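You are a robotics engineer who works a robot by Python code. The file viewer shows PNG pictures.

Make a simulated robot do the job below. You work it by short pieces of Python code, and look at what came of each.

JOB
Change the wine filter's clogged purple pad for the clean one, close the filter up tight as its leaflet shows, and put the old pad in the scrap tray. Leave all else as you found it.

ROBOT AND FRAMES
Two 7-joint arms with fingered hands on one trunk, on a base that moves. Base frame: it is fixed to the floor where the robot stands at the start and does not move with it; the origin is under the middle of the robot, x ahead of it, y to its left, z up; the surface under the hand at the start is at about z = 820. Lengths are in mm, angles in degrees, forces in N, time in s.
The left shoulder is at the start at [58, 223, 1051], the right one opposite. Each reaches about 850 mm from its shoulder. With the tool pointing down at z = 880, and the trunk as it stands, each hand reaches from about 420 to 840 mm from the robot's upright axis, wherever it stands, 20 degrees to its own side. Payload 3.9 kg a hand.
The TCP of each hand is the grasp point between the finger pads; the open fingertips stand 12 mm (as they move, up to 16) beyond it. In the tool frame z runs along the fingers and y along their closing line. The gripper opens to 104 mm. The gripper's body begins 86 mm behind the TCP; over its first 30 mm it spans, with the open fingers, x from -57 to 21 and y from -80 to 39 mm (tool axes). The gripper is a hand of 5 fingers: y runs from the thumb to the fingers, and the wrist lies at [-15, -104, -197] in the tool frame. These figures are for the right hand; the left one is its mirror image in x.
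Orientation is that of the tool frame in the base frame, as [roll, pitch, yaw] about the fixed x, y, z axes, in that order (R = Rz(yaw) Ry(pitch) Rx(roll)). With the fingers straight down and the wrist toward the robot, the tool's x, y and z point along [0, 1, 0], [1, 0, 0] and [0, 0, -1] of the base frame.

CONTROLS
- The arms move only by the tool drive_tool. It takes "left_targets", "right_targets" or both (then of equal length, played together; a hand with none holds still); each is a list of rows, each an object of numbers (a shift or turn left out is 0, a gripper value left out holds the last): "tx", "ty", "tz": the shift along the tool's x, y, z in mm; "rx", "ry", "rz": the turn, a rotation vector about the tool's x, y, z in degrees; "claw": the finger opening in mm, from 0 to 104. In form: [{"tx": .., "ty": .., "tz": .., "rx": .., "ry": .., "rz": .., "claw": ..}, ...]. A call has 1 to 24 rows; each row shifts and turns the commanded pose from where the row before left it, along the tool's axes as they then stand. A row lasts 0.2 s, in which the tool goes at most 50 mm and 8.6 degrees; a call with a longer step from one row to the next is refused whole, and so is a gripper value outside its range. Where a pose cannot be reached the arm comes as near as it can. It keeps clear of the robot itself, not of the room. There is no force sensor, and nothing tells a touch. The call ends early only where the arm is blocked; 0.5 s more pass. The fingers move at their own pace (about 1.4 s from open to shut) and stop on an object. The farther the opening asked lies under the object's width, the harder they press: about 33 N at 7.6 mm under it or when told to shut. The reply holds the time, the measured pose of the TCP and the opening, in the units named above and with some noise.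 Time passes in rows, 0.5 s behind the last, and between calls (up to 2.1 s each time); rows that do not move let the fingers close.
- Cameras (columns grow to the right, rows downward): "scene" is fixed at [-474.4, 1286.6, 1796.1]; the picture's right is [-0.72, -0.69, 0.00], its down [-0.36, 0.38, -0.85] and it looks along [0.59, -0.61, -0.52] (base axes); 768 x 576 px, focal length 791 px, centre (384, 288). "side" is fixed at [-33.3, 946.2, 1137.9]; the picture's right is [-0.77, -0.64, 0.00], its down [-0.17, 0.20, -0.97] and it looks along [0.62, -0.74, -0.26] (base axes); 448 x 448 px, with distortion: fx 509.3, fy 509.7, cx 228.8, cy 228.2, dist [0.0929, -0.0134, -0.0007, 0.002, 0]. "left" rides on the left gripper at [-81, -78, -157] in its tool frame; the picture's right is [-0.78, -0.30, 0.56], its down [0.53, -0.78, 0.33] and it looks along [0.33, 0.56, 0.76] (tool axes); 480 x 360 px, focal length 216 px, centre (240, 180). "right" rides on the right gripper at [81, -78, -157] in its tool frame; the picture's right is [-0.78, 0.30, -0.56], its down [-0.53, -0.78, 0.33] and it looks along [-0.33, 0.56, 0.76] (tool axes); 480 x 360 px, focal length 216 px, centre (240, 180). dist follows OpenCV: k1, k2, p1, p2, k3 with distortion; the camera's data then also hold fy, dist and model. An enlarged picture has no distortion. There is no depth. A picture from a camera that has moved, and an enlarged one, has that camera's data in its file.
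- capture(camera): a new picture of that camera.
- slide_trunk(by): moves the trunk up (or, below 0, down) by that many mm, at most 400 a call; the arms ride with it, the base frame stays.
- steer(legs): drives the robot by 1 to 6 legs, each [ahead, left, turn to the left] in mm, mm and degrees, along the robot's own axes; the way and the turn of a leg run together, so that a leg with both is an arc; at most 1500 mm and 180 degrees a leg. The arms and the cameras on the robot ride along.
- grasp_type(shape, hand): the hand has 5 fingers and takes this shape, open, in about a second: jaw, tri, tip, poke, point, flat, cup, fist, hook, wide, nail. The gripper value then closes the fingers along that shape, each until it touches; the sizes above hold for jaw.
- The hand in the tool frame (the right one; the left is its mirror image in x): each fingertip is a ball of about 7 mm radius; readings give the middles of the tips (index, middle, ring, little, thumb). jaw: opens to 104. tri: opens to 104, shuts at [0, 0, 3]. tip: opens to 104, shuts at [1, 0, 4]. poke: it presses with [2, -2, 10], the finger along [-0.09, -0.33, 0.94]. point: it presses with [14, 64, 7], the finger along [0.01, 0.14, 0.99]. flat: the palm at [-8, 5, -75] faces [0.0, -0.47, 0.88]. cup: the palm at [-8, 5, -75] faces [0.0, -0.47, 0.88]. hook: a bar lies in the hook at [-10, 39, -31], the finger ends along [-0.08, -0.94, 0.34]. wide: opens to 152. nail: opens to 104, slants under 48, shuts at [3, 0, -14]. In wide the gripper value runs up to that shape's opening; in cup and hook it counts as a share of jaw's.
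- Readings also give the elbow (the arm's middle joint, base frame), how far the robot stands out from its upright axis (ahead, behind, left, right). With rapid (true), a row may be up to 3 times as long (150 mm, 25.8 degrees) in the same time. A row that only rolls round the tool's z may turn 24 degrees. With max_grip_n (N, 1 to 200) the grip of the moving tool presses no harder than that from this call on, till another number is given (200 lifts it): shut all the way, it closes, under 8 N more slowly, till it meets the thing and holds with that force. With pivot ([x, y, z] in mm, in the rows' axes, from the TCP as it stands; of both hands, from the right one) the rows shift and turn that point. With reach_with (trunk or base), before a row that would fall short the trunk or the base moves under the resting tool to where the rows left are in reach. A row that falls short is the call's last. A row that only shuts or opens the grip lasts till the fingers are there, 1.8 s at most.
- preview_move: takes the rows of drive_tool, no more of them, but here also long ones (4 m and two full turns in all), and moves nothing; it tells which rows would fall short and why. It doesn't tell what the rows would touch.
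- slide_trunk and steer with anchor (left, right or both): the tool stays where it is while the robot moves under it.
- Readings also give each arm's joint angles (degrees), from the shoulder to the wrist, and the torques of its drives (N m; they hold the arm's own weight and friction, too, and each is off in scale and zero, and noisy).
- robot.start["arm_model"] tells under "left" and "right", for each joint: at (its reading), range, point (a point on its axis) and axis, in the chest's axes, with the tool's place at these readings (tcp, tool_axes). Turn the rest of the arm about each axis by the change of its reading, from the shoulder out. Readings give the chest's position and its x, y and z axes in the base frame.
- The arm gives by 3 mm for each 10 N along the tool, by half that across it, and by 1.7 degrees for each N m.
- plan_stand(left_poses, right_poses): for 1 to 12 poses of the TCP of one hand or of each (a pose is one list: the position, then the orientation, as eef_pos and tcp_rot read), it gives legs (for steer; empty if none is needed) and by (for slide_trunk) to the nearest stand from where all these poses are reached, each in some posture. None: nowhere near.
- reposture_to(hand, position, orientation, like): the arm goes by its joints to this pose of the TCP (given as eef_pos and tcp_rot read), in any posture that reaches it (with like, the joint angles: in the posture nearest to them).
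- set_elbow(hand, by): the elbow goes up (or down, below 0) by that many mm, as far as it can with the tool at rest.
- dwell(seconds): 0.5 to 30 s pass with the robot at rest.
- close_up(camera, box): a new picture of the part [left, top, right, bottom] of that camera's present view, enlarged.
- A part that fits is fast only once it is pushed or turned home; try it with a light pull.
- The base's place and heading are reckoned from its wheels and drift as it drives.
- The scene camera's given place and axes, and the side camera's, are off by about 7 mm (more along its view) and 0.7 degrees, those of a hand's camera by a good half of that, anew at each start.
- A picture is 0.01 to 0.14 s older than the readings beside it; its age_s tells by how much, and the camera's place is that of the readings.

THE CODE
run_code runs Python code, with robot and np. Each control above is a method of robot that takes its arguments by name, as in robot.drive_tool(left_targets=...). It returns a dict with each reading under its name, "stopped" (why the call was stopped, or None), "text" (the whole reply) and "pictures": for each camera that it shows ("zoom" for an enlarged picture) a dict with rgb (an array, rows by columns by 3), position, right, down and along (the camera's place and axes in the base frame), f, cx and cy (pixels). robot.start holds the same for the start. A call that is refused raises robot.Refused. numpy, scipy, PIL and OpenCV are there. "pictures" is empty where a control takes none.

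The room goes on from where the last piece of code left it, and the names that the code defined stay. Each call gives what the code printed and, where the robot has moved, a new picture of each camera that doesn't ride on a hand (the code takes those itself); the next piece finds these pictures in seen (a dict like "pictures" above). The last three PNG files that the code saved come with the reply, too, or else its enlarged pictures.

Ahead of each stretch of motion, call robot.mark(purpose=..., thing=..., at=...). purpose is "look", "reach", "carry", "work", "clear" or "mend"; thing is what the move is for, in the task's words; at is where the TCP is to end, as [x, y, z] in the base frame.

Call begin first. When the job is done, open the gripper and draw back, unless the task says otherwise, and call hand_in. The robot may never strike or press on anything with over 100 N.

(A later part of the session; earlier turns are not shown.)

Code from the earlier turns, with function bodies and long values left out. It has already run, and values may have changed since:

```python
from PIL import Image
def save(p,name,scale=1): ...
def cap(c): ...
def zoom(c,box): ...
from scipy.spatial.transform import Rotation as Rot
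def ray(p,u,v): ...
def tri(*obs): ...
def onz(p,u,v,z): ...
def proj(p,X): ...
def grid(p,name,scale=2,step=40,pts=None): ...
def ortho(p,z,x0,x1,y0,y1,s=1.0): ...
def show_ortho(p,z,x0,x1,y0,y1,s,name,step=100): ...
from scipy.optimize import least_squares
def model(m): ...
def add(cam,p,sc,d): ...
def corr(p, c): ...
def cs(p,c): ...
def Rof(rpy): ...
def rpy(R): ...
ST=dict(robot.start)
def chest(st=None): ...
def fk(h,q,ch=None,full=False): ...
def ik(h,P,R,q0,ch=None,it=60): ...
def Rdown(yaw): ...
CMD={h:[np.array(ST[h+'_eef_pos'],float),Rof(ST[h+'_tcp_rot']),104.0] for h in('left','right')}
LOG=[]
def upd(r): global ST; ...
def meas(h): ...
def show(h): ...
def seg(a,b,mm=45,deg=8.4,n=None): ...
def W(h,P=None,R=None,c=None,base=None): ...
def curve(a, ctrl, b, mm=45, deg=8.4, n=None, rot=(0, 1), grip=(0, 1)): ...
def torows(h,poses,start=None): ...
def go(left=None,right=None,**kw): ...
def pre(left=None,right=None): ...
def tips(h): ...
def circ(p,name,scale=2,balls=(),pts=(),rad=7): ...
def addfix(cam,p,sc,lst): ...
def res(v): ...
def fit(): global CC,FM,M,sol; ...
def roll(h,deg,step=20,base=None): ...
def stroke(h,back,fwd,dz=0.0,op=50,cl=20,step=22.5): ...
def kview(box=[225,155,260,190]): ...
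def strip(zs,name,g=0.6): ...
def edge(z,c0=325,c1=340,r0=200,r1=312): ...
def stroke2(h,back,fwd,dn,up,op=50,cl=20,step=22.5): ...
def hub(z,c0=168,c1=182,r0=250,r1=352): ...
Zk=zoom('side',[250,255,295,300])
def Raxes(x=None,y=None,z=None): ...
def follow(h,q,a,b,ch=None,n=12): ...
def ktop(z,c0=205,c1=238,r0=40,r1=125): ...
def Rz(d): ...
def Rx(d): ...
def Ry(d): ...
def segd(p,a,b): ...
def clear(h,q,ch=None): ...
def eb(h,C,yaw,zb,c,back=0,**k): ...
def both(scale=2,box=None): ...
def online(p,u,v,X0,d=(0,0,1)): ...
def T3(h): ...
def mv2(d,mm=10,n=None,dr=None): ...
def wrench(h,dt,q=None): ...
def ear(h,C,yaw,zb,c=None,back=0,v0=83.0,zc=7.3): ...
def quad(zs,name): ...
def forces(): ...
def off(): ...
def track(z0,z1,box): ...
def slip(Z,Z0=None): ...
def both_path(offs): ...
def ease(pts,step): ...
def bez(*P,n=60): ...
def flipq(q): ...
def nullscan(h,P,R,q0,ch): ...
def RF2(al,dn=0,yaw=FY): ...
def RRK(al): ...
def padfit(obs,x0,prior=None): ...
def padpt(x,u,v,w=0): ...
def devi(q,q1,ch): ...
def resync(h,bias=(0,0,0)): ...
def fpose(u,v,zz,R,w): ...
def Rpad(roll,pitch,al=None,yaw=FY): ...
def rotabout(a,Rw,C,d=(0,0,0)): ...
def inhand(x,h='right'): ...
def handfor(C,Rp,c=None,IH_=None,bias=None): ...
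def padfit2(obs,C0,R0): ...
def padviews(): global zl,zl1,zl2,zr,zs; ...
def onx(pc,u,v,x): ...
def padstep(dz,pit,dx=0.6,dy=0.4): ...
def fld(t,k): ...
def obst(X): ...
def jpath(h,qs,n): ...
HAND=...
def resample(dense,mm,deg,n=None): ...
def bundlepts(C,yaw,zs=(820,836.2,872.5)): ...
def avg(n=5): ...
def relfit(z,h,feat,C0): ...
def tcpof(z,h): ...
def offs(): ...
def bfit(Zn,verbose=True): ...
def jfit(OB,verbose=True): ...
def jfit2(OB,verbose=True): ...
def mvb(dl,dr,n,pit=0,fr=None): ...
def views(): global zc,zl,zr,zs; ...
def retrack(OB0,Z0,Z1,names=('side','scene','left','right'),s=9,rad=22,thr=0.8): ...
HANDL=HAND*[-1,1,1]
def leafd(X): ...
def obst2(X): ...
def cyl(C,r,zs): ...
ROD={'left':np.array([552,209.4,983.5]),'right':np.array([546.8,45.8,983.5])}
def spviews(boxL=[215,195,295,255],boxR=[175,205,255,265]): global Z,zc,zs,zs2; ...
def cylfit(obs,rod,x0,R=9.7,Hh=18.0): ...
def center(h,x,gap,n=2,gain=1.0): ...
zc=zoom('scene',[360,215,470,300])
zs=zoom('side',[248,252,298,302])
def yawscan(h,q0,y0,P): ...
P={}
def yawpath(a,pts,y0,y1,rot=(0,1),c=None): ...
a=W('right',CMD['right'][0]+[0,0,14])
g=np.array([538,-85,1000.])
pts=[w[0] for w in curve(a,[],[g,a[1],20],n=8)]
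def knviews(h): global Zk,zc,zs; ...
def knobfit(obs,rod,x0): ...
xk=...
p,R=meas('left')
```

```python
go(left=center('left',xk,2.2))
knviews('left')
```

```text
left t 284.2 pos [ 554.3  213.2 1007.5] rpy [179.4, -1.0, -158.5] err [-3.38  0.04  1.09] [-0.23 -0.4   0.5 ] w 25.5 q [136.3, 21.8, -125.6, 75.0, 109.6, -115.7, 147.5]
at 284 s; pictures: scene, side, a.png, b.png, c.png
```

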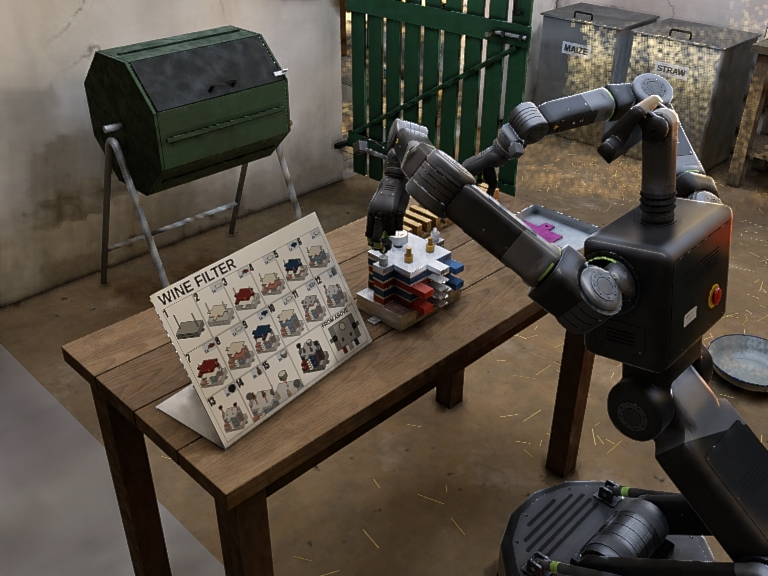

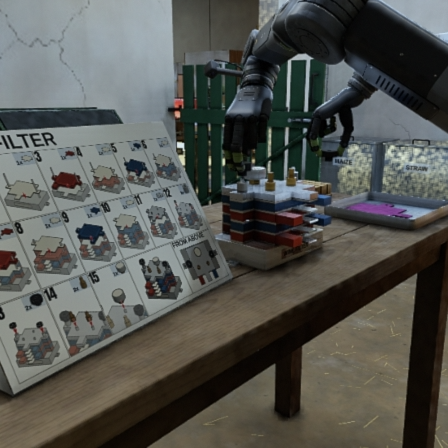

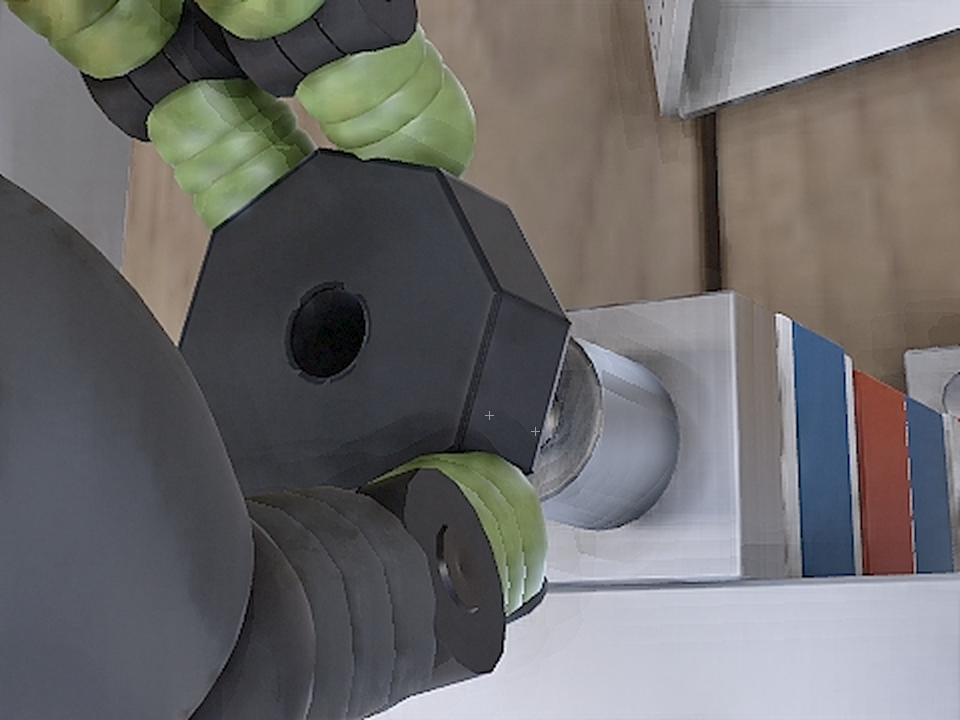

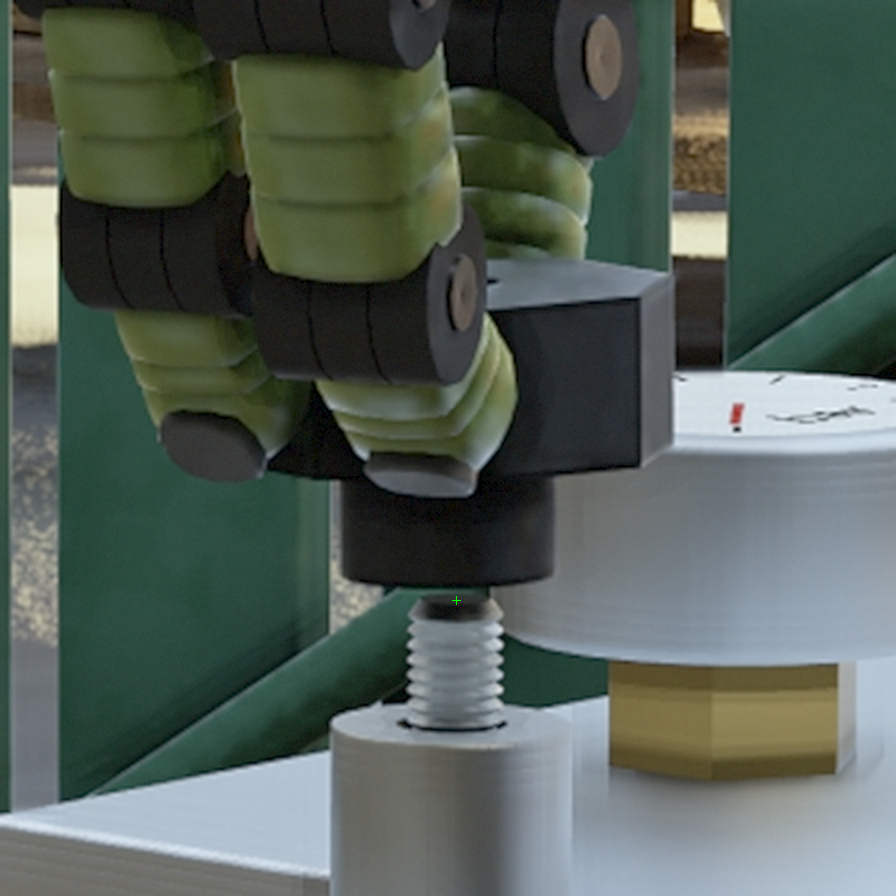

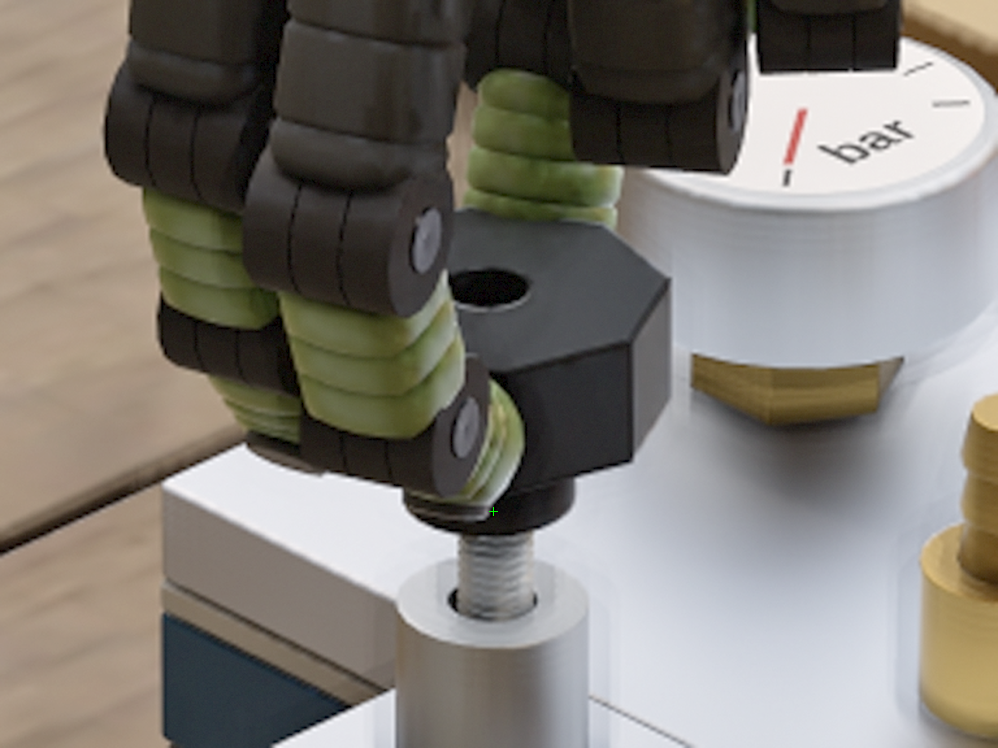

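```python
xk=knobfit([(cs(Zk,'left'),2,dict(tc=[(328,332)],vt=[(320,148),(441,168),(498,290),(214,232),(458,446)],vb=[(510,204),(570,321),(531,472)],sc=[(522,420)])),
 (cs(zs,'side'),2,dict(sil=[(342,490),(342,570),(553,485),(553,570)],bot=[(447,587)],vt=[(638,299),(672,274)],vb=[(640,467),(673,441)],rod=[(407,660),(503,660)],rc=[(456,600)])),
 (cs(zc,'scene'),1.3,dict(tc=[(487,289)],vt=[(632,343),(669,278),(600,224),(468,209),(503,372)],vb=[(632,460),(669,398)],bot=[(490,535)],sil=[(575,490)],rod=[(458,580),(534,580)],rc=[(495,510)]))],ROD['left'],[552,209,986])
p,R=meas('left');KA=R.T@(xk[:3]-p);print('knob axis in tool',KA)
```

```text
rms 0.18 bottom-rod [-0.78  1.9   2.58] tilt [ 1.05 -0.04] vertex yaw 4.390115142024806 sh [ 1.23  1.31  0.09  0.11 -0.24  0.19]
knob axis in tool [ 3.19 -0.86 21.47]
at 284 s; pictures: none, as the robot has not moved
```

```python
x2=xk.copy();x2[:2]=ROD['left'][:2]+(xk[:2]-ROD['left'][:2])*0.85
p1=center('left',x2,1.2,n=1,gain=0.6)[0]
m0=meas('left')[0]
robot.mark(purpose='carry',thing='left knob',at=[float(v) for v in m0+[0.7,-1.6,-8]])
go(left=[p1]+[W('left',p1[0]-[0,0,d],base=p1) for d in(2,4.5,7.5)])
print(meas('left')[0]-m0)
knviews('left')
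```

```text
left t 285.3 pos [555.8 210.5 999.3] rpy [179.4, -1.0, -158.5] err [-2.31 -1.05  1.74] [-0.21  0.23  0.5 ] w 26.1 q [135.8, 21.4, -126.8, 75.6, 110.3, -114.1, 148.2]
[ 1.5 -2.7 -8.2]
at 285 s; pictures: scene, side, a.png, b.png, c.png
```

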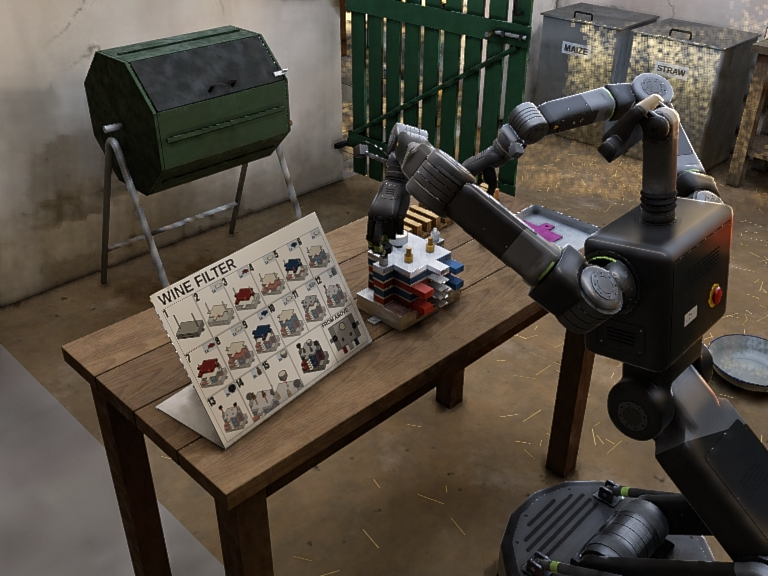

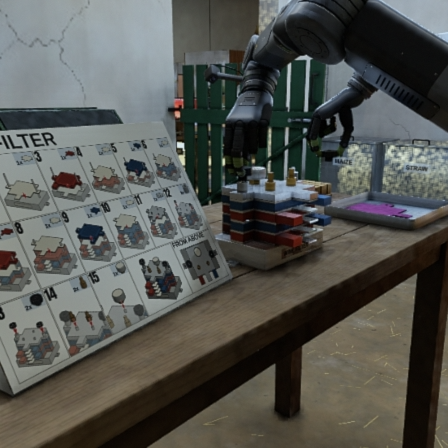

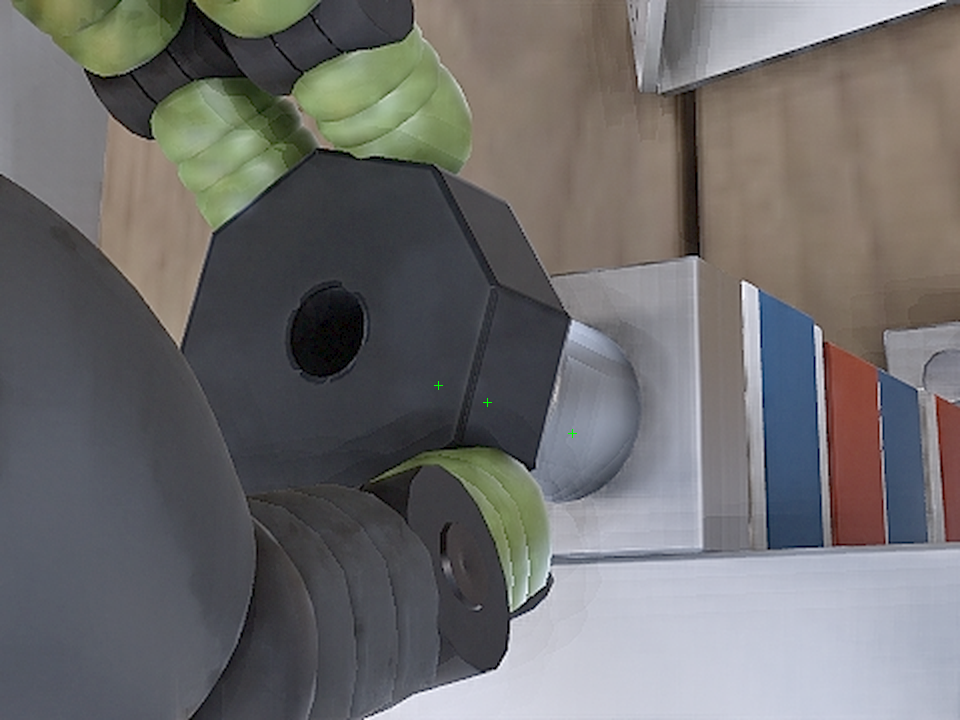

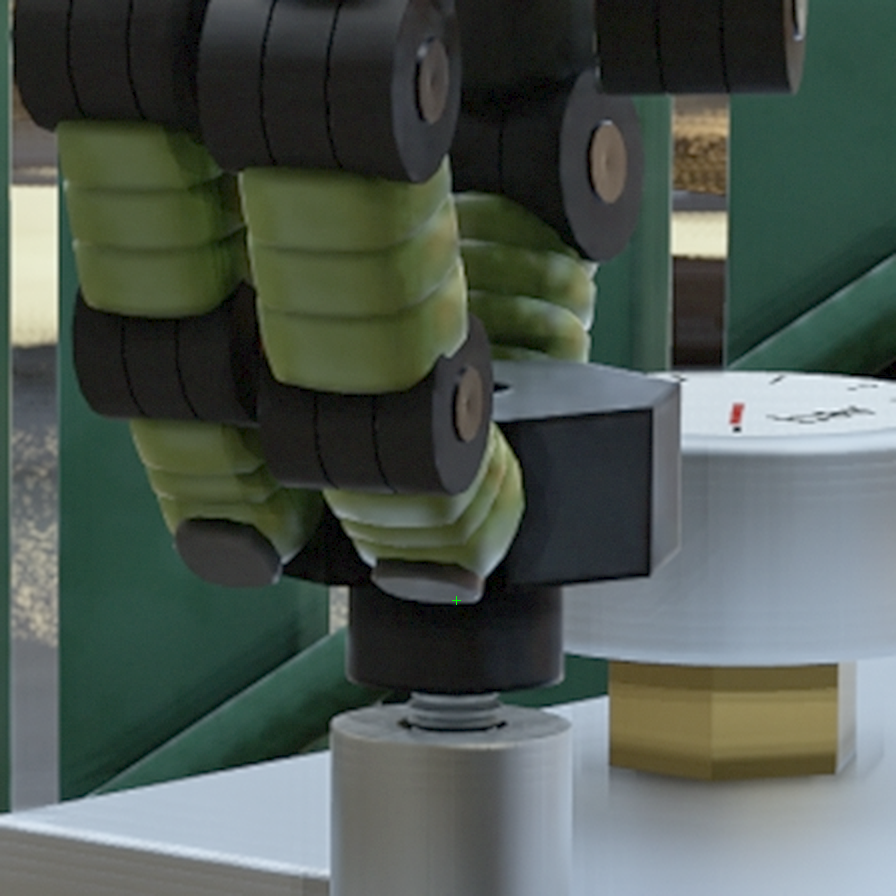

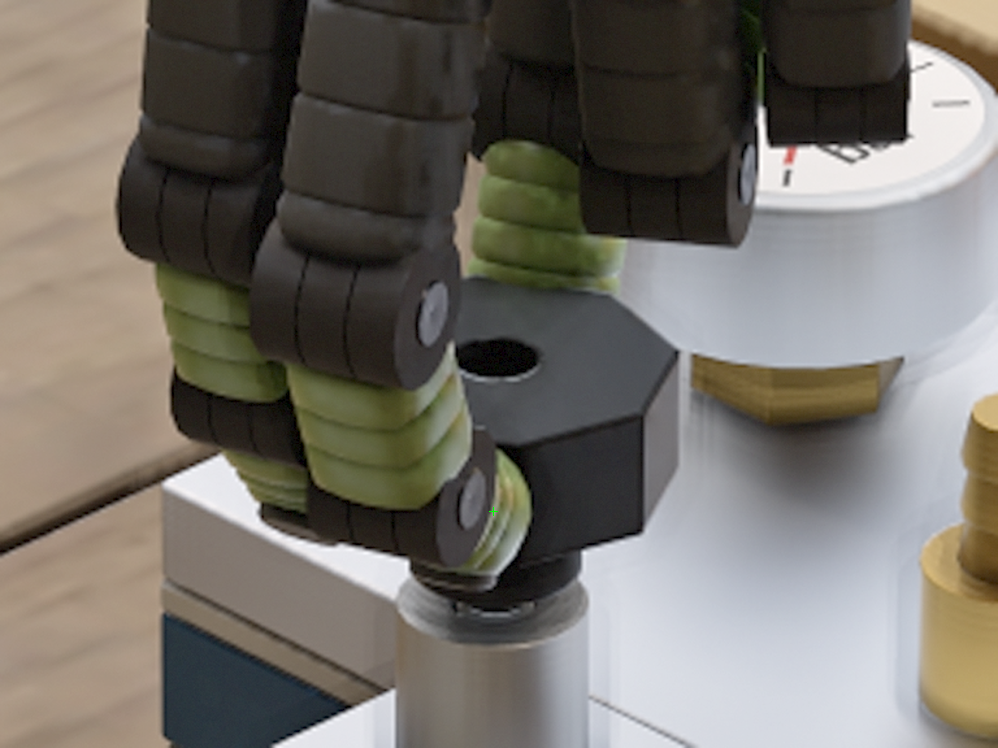

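```python
def pivroll(h,deg,piv,step=22.5):
    n=int(round(abs(deg)/step));rows=[{'rz':-deg/n} for _ in range(n)]
    r=upd(robot.drive_tool(**{h+'_targets':rows},pivot=[float(piv[0]),float(piv[1]),0.0]));LOG.append(r['text'])
    a=CMD[h];pv=np.array([piv[0],piv[1],0.]);C=a[0]+a[1]@pv;R=a[1]@Rot.from_euler('z',-deg,degrees=True).as_matrix()
    CMD[h]=[C-R@pv,R,a[2]];show(h);return r
p,R=meas('left');KA=R.T@(np.array([552,209.4,p[2]-3])-p);print(KA)
robot.mark(purpose='work',thing='left knob',at=[552.0,209.4,995.0])
go(left=[[CMD['left'][0]+[0,0,-1.6],Rdown(201),20.0]])
z0=zoom('side',[222,150,262,190])
pivroll('left',-225,[3.6,-0.6])
z1=zoom('side',[222,150,262,190]);strip([z0,z1],'b.png');im=Image.open('b.png');im.resize((int(im.width*1.7),int(im.height*1.7)),Image.LANCZOS).save('b.png')
Zk=zoom('left',[205,180,305,255]);strip([Zk],'a.png')
```

```text
[3.89 0.34 3.07]
left t 285.9 pos [555.6 210.7 999.1] rpy [-179.8, -0.2, -158.5] err [-2.51 -0.85  3.14] [-0.26  0.11  0.5 ] w 25.9 q [136.1, 22.0, -126.6, 76.6, 110.1, -113.3, 149.0]
left t 288.4 pos [547.9 211.6 997.6] rpy [179.7, -0.4, -23.4] err [-3.53  0.98  1.64] [-0.44 -0.25  0.6 ] w 25.9 q [114.5, 44.1, -90.3, 66.0, 134.0, -101.3, -82.5]
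at 288 s; pictures: scene, side, b.png, a.png
```

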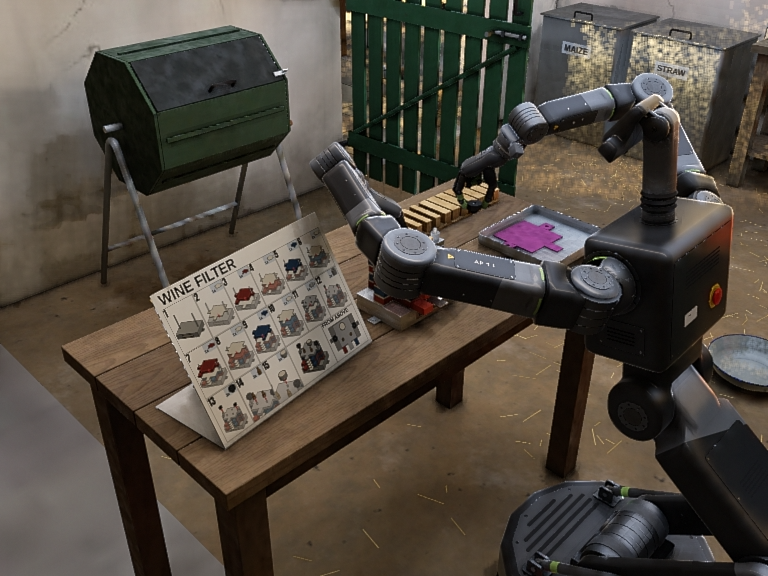

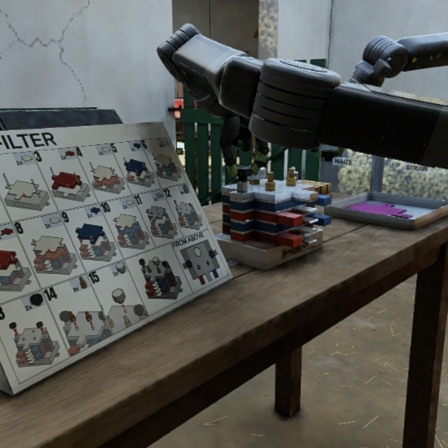

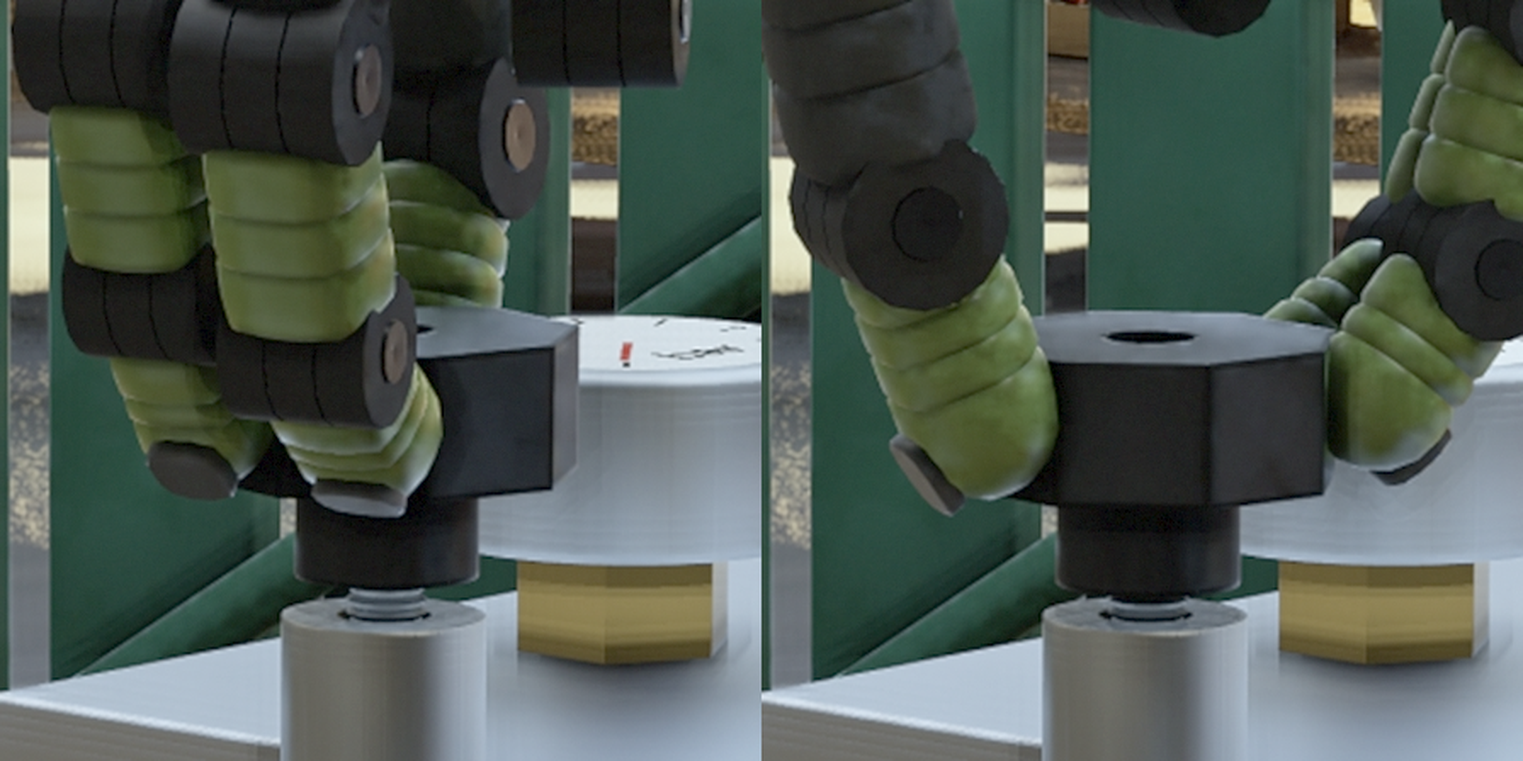

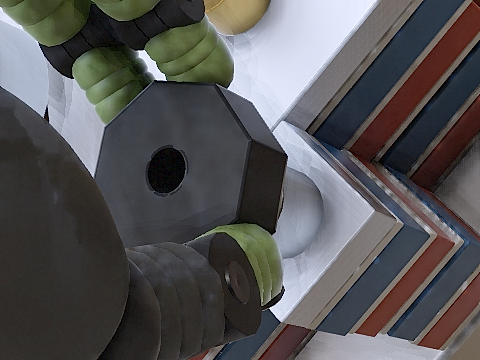

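```python
KV2=[z1]
def kstroke(h,P,y1,y0,op=50,cl=20,step=22.5,move=True):
    # open, (shift), wind back to y1, close, turn down to y0
    a=CMD[h];p=[W(h,c=op)]
    if move: p.append(W(h,P=P,base=p[-1]))
    ya=rpy(a[1])[2];back=(y1-ya)%360
    p+=roll(h,back,23.5,p[-1])
    p.append(W(h,c=cl,base=p[-1]))
    p+=roll(h,y0-y1,step,p[-1])
    return p
robot.mark(purpose='work',thing='left knob',at=[552.0,209.4,994.0])
for k,(zz,mv) in enumerate(((994.2,True),(994.2,False))):
    p=kstroke('left',[554.5,209.4,zz],206,-19,move=mv);print(len(p))
    r=go(left=p)
    KV2.append(zoom('side',[222,150,262,190]))
    if r.get('stopped'): break
strip(KV2[-3:],'b.png')
Zk=zoom('left',[205,180,305,255]);strip([Zk],'a.png')
```

```text
23
left t 295.7 pos [551.2 212.9 996.8] rpy [179.6, -0.8, -18.3] err [-3.3  3.5  2.6] [-0.63 -0.63  0.7 ] w 26.1 q [115.3, 45.6, -91.0, 68.0, 134.0, -97.6, -78.4]
22
left t 302.7 pos [551.7 210.6 995.8] rpy [179.6, -0.4, -18.5] err [-2.8  1.2  1.6] [-0.51 -0.25  0.5 ] w 25.6 q [114.2, 45.4, -89.3, 67.7, 133.2, -98.4, -78.1]
at 303 s; pictures: scene, side, b.png, a.png
```

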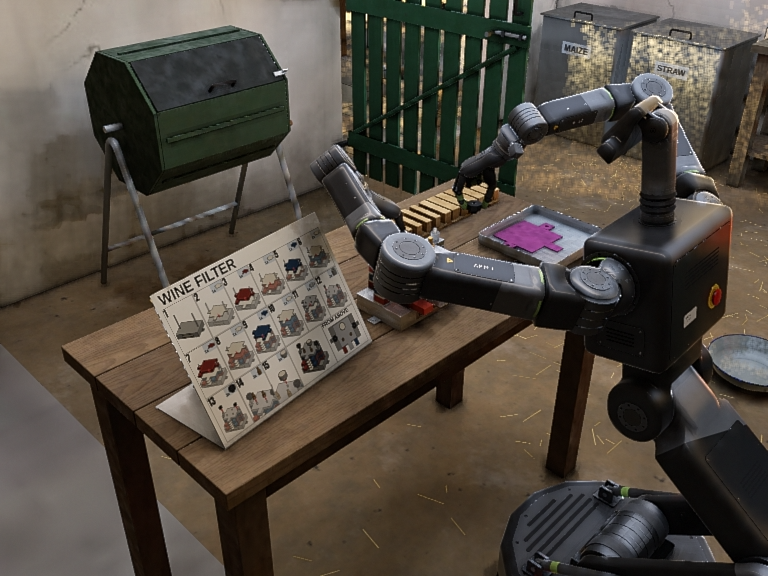

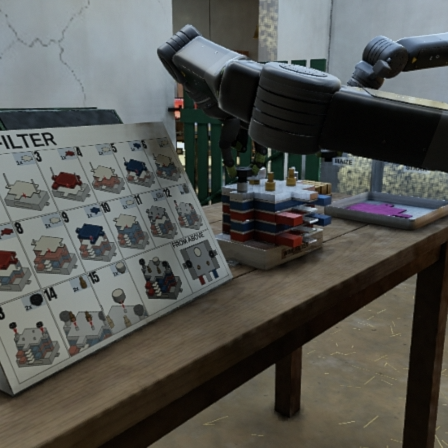

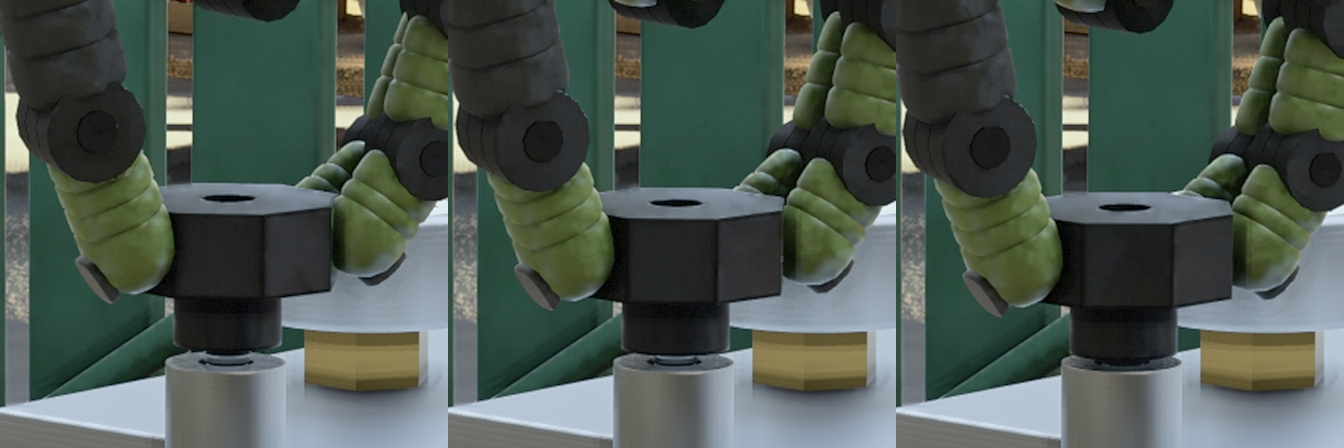

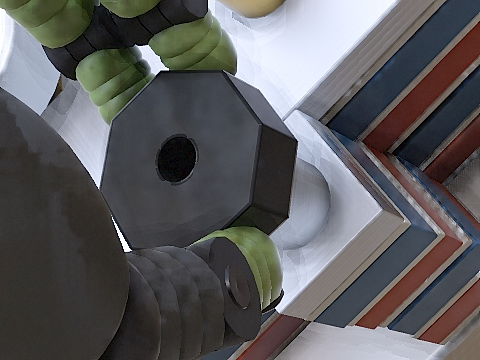

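```python
def holerow(z,c0=215,c1=245,r0=185,r1=235):
    pr=np.asarray(z['rgb']).astype(float)[r0:r1,c0:c1].mean((1,2));i=int(np.argmin(pr[:int(np.argmax(pr<pr[:].max()*0.0+1e9))+50]));return pr
for k,(zz,mv) in enumerate(((992.7,True),(992.7,False))):
    p=kstroke('left',[554.3,209.0,zz],204,-21,move=mv)
    r=go(left=p)
    KV2.append(zoom('side',[222,150,262,190]))
    if r.get('stopped'): break
strip(KV2[-3:],'b.png')
Zk=zoom('left',[205,180,305,255]);strip([Zk],'a.png')
print([track(KV2[0],z,(205,186,258,208)) for z in KV2])
```

```text
left t 309.9 pos [552.6 210.9 993.1] rpy [179.2, -0.5, -20.4] err [-1.7  1.9  0.4] [-0.93 -0.18  0.6 ] w 25.1 q [111.8, 44.6, -86.8, 66.7, 131.8, -99.9, -79.7]
left t 316.9 pos [552.7 211.3 992.7] rpy [179.3, -0.7, -20.2] err [-1.6  2.3  0. ] [-0.9  -0.41  0.8 ] w 24.7 q [111.7, 44.9, -87.3, 67.0, 132.1, -99.4, -79.7]
[(0.0, -0.0, 1.0), (-0.6, 4.7, 0.97), (-0.2, 9.2, 0.98), (-0.5, 13.8, 0.97), (-0.6, 18.6, 0.96)]
at 317 s; pictures: scene, side, b.png, a.png
```

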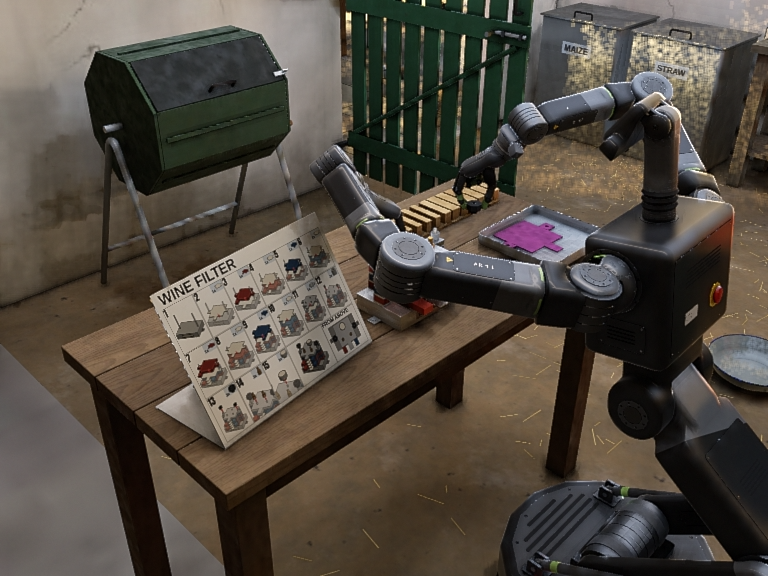

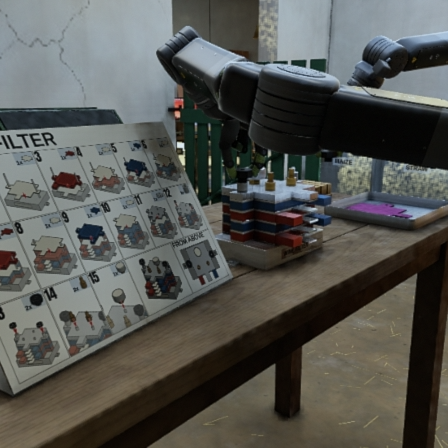

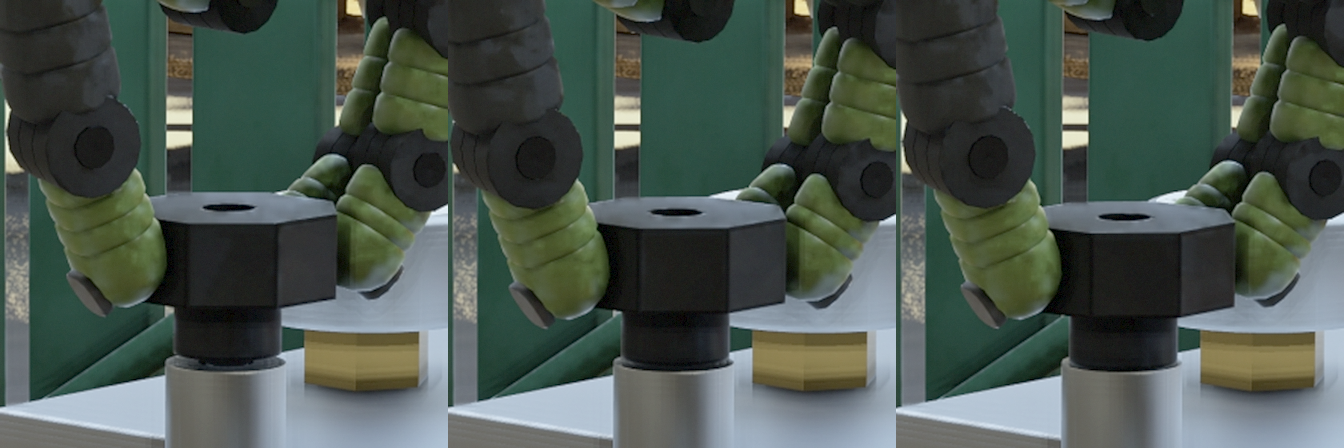

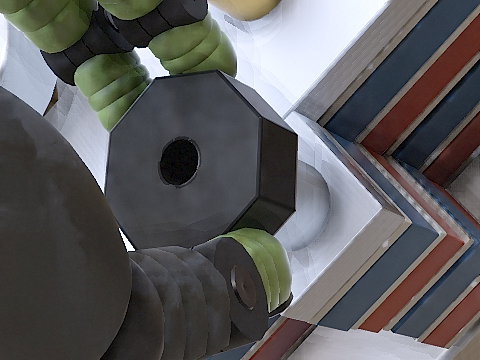

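```python
def caps(h,q):
    P,R,pts,ax=fk(h,q,None,True);s=-1 if h=='left' else 1
    hb=P+R@[-10*s,-30,-120];kn=P+R@[-15*s,25,-75]
    return [(pts[1],pts[3],58),(pts[3],pts[5],52),(pts[5],pts[6],45),(pts[6],hb,42),(hb,kn,45),(kn,P+R@[0,0,-15],40),(P+R@[81*s,-78,-157],P+R@[30*s,-80,-170],25)]
def ssd(a,b,c,d):
    t=np.linspace(0,1,15)[:,None];X=a+(b-a)*t;v=d-c;s=np.clip((X-c)@v/(v@v),0,1)[:,None];return np.linalg.norm(X-c-s*v,axis=1).min()
CAMS=[np.array([-474.4,1286.6,1796.1]),np.array([-33.3,946.2,1137.9])]
qr=np.array([132,11,-105,92,-89,57,-124.]);RC=[]
for y in range(150,10,-15):
    for k in range(3): qr,e=ik('right',np.array([546.8,45.8,996]),Rdown(y+10-5*k if y<150 else y),qr)
    RC+=caps('right',qr)
qL=np.array(ST['left_joint angles']);res=[]
for yaw in(-21,20,60,90):
  for x in(400,440,480,520):
    for y in(280,320,360,420):
      for z in(930,1000,1050,1100,1150):
        t=[np.array([x,y,z],float),Rdown(yaw),50]
        q,e=follow('left',qL,CMD['left'],t,n=4)
        if e>1: continue
        C=caps('left',q)
        vis=[min(ssd(a,b,c,np.array([546.8,45.8,992]))-r for a,b,r in C) for c in CAMS]
        if min(vis)<12: continue
        cl=min(ssd(a,b,c,d)-r-r2 for a,b,r in C[1:] for c,d,r2 in RC)
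        lf=leafd(t[0]+HANDL@t[1].T)
        res.append((round(np.linalg.norm(t[0]-CMD['left'][0])),yaw,x,y,z,np.round(vis),round(cl),round(lf),q.round(0)))
res=[r for r in res if r[6]>25 and r[7]>25];res.sort(key=lambda r:r[0])
for r in res[:15]: print(r)
```

```text
(97, -21, 520, 280, 1050, array([21., 23.]), 30, 53, array([ 118.,   50.,  -86.,   63.,  133., -111.,  -82.]))
(97, 20, 520, 280, 1050, array([34., 15.]), 37, 70, array([122.,  63., -89.,  83., 125., -87., -44.]))
(118, -21, 480, 280, 1050, array([36., 13.]), 36, 88, array([ 119.,   57.,  -85.,   75.,  135., -109.,  -77.]))
(118, 20, 480, 280, 1050, array([28., 15.]), 42, 102, array([124.,  69., -88.,  92., 126., -87., -40.]))
(130, -21, 520, 320, 1050, array([14., 34.]), 68, 51, array([ 122.,   51.,  -94.,   57.,  135., -114.,  -90.]))
(130, 20, 520, 320, 1050, array([44., 13.]), 76, 59, array([122.,  65., -89.,  77., 125., -91., -50.]))
(130, 60, 520, 320, 1050, array([21., 25.]), 95, 44, array([130.,  72., -94.,  96., 105., -77.,  -4.]))
(133, 20, 520, 280, 1100, array([16., 36.]), 34, 97, array([127.,  59., -88.,  76., 127., -93., -43.]))
(145, 20, 480, 320, 1050, array([41., 16.]), 80, 90, array([123.,  71., -88.,  87., 126., -91., -46.]))
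(146, 20, 440, 280, 1050, array([14., 13.]), 50, 135, array([125.,  75., -87., 100., 126., -88., -36.]))
(149, 20, 480, 280, 1100, array([14., 30.]), 28, 126, array([129.,  65., -87.,  86., 127., -93., -38.]))
(158, 20, 520, 320, 1100, array([24., 33.]), 72, 88, array([127.,  60., -88.,  71., 126., -97., -48.]))
(165, 20, 520, 360, 1050, array([52., 13.]), 116, 50, array([122.,  65., -89.,  71., 125., -95., -55.]))
(165, 60, 520, 360, 1050, array([35., 25.]), 134, 41, array([129.,  74., -93.,  91., 106., -79., -11.]))
(168, 60, 480, 360, 1000, array([20., 17.]), 150, 52, array([124.,  84., -92., 104., 104., -75.,  -9.]))
at 317 s; pictures: none, as the robot has not moved
```

```python
a=W('left',c=50);b=W('left',a[0]+[0,0,22],base=a)
pts=[w[0] for w in curve(b,[b[0]+[0,5,35]],[np.array([518,320,1050.]),b[1],50],n=10)]
PL=[b]+yawpath(b,pts,-21,60)
g=ROD['right']+[0,0,19.5+10]-[-0.5,1.5,4.5]
pts=[w[0] for w in curve(CMD['right'],[CMD['right'][0]+[2,40,40],g+[0,-25,25]],[g,b[1],20],n=8)]
PR=[W('right')]*3+yawpath(CMD['right'],pts,122,147)
robot.mark(purpose='clear',thing='left knob',at=[518.0,320.0,1050.0])
go(left=[a])
robot.mark(purpose='carry',thing='right knob',at=[546.8,45.8,998.0])
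go(left=PL,right=PR)
knviews('right')
```

```text
left t 318.6 pos [551.6 209.4 995.9] rpy [179.9, -0.2, -20.6] err [-2.7  0.4  3.2] [-0.16 -0.15  0.4 ] w 49.5 q [111.9, 44.4, -87.4, 66.7, 131.7, -99.9, -79.6]
left t 322.1 pos [ 516.4  319.6 1049.8] rpy [179.6, 0.0, 60.3] err [-1.6 -0.4 -0.2] [-0.2  -0.35  0.3 ] w 49.5 q [126.7, 73.3, -87.9, 97.7, 104.0, -79.5, -2.0]
right t 322.1 pos [ 546.5   46.2 1013. ] rpy [-179.9, 0.2, 147.2] err [-0.8  1.9  4.5] [-0.19 -0.11  0.2 ] w 26.8 q [125.7, 14.7, -98.3, 85.0, -73.2, 54.9, -165.7]
at 322 s; pictures: scene, side, a.png, b.png, c.png
```

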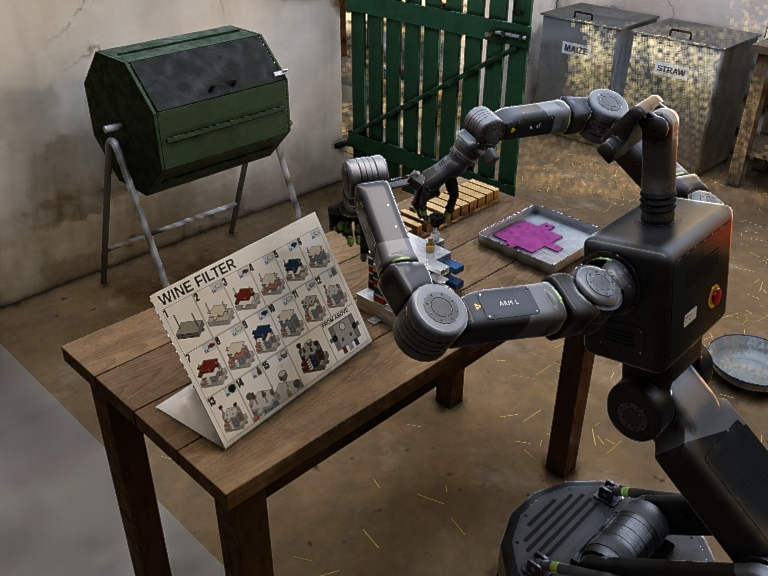

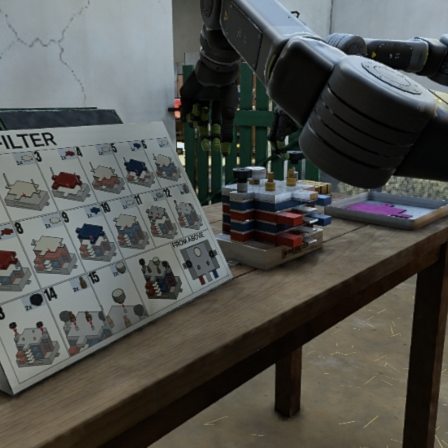

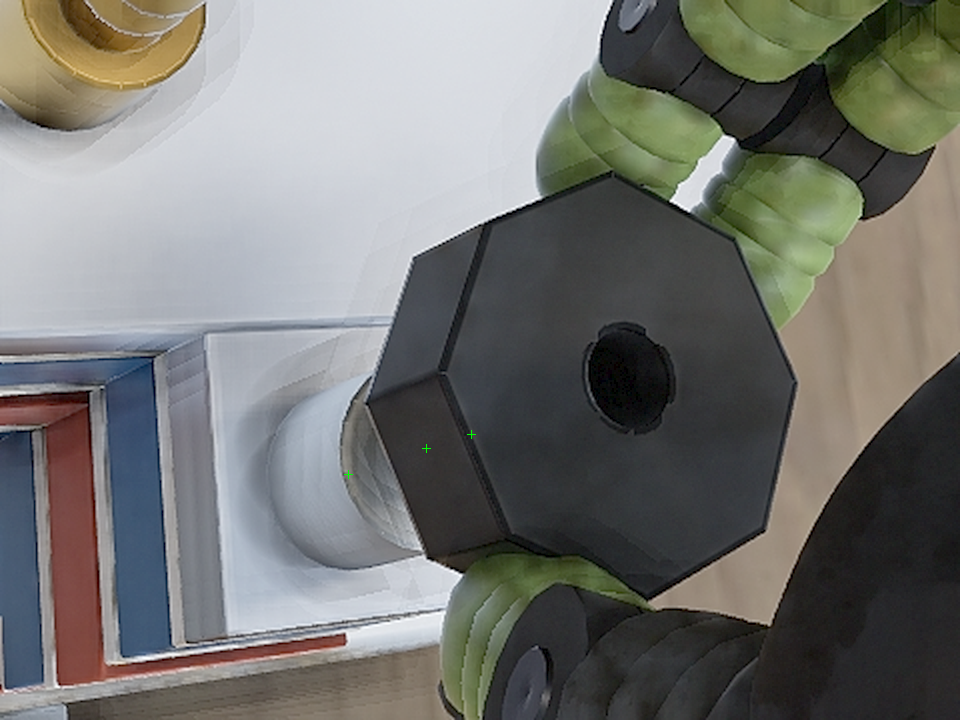

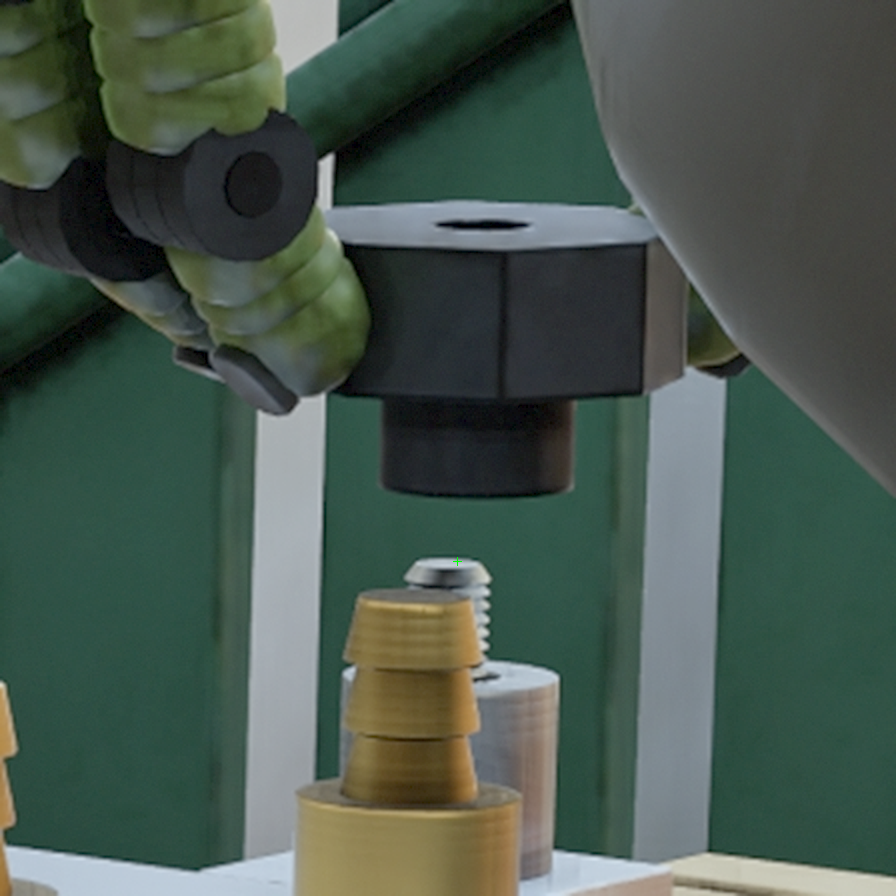

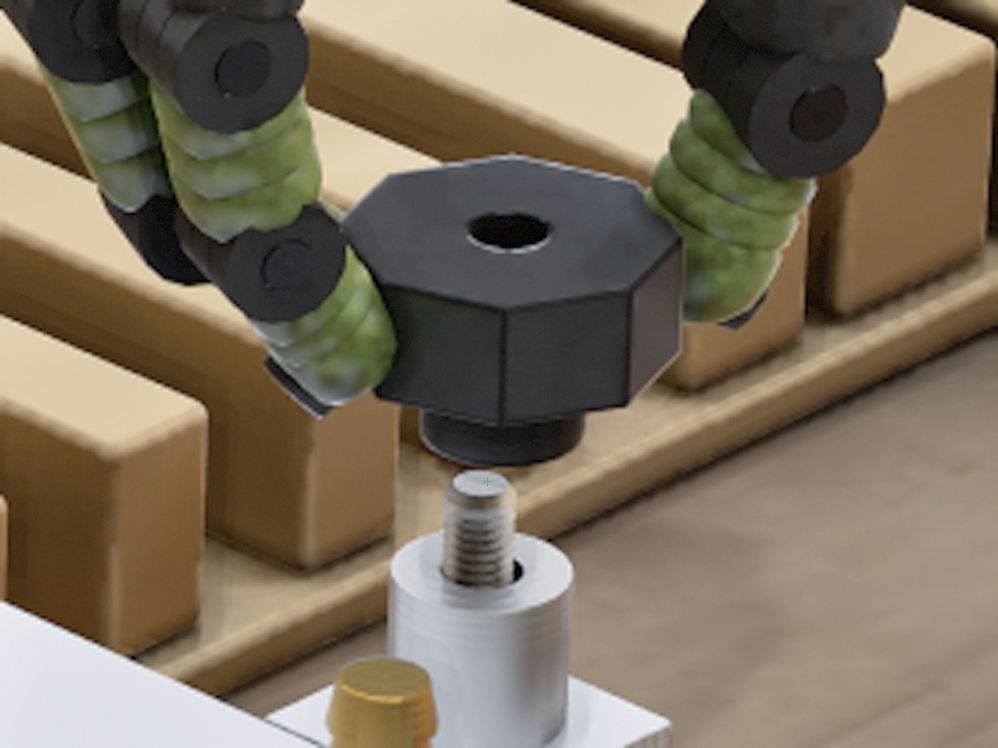

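```python
xk=knobfit([(cs(Zk,'right'),2,dict(tc=[(629,378)],vt=[(613,172),(735,237),(797,383),(766,532),(646,598),(508,535),(443,373),(487,224)],vb=[(413,257),(367,403),(426,558)],sc=[(422,458)])),
 (cs(zs,'side'),2,dict(tc=[(483,224)],sil=[(383,410),(382,480),(576,410),(573,480)],bot=[(478,497)],vt=[(505,251),(646,244)],vb=[(502,400),(642,393),(685,375)],rod=[(405,580),(491,580),(489,635)],rc=[(448,564)])),
 (cs(zc,'scene'),1.3,dict(tc=[(510,232)],vt=[(504,309),(630,290),(683,236),(638,181),(513,155),(388,174),(340,226)],vb=[(501,426),(626,405),(681,350)],bot=[(502,467)],sil=[(419,425),(585,425)],rod=[(444,550),(514,550)],rc=[(481,483)]))],ROD['right'],[545,44,992])
p,R=meas('right');print('knob axis in tool',R.T@(xk[:3]-p))
go(right=center('right',xk,2.4))
knviews('right')
```

```text
rms 0.2 bottom-rod [-2.74 -0.01  7.55] tilt [0.45 0.47] vertex yaw 39.01529427909635 sh [-0.77 -0.08  0.73 -0.21  0.56 -0.34]
knob axis in tool [ 1.91 -1.63 21.94]
right t 322.9 pos [ 548.9   45.7 1006.6] rpy [179.6, 0.2, 147.2] err [-0.97  1.57  3.23] [-0.24  0.06  0.2 ] w 26.8 q [125.1, 14.7, -98.6, 85.2, -74.0, 54.0, -165.6]
at 323 s; pictures: scene, side, a.png, b.png, c.png
```

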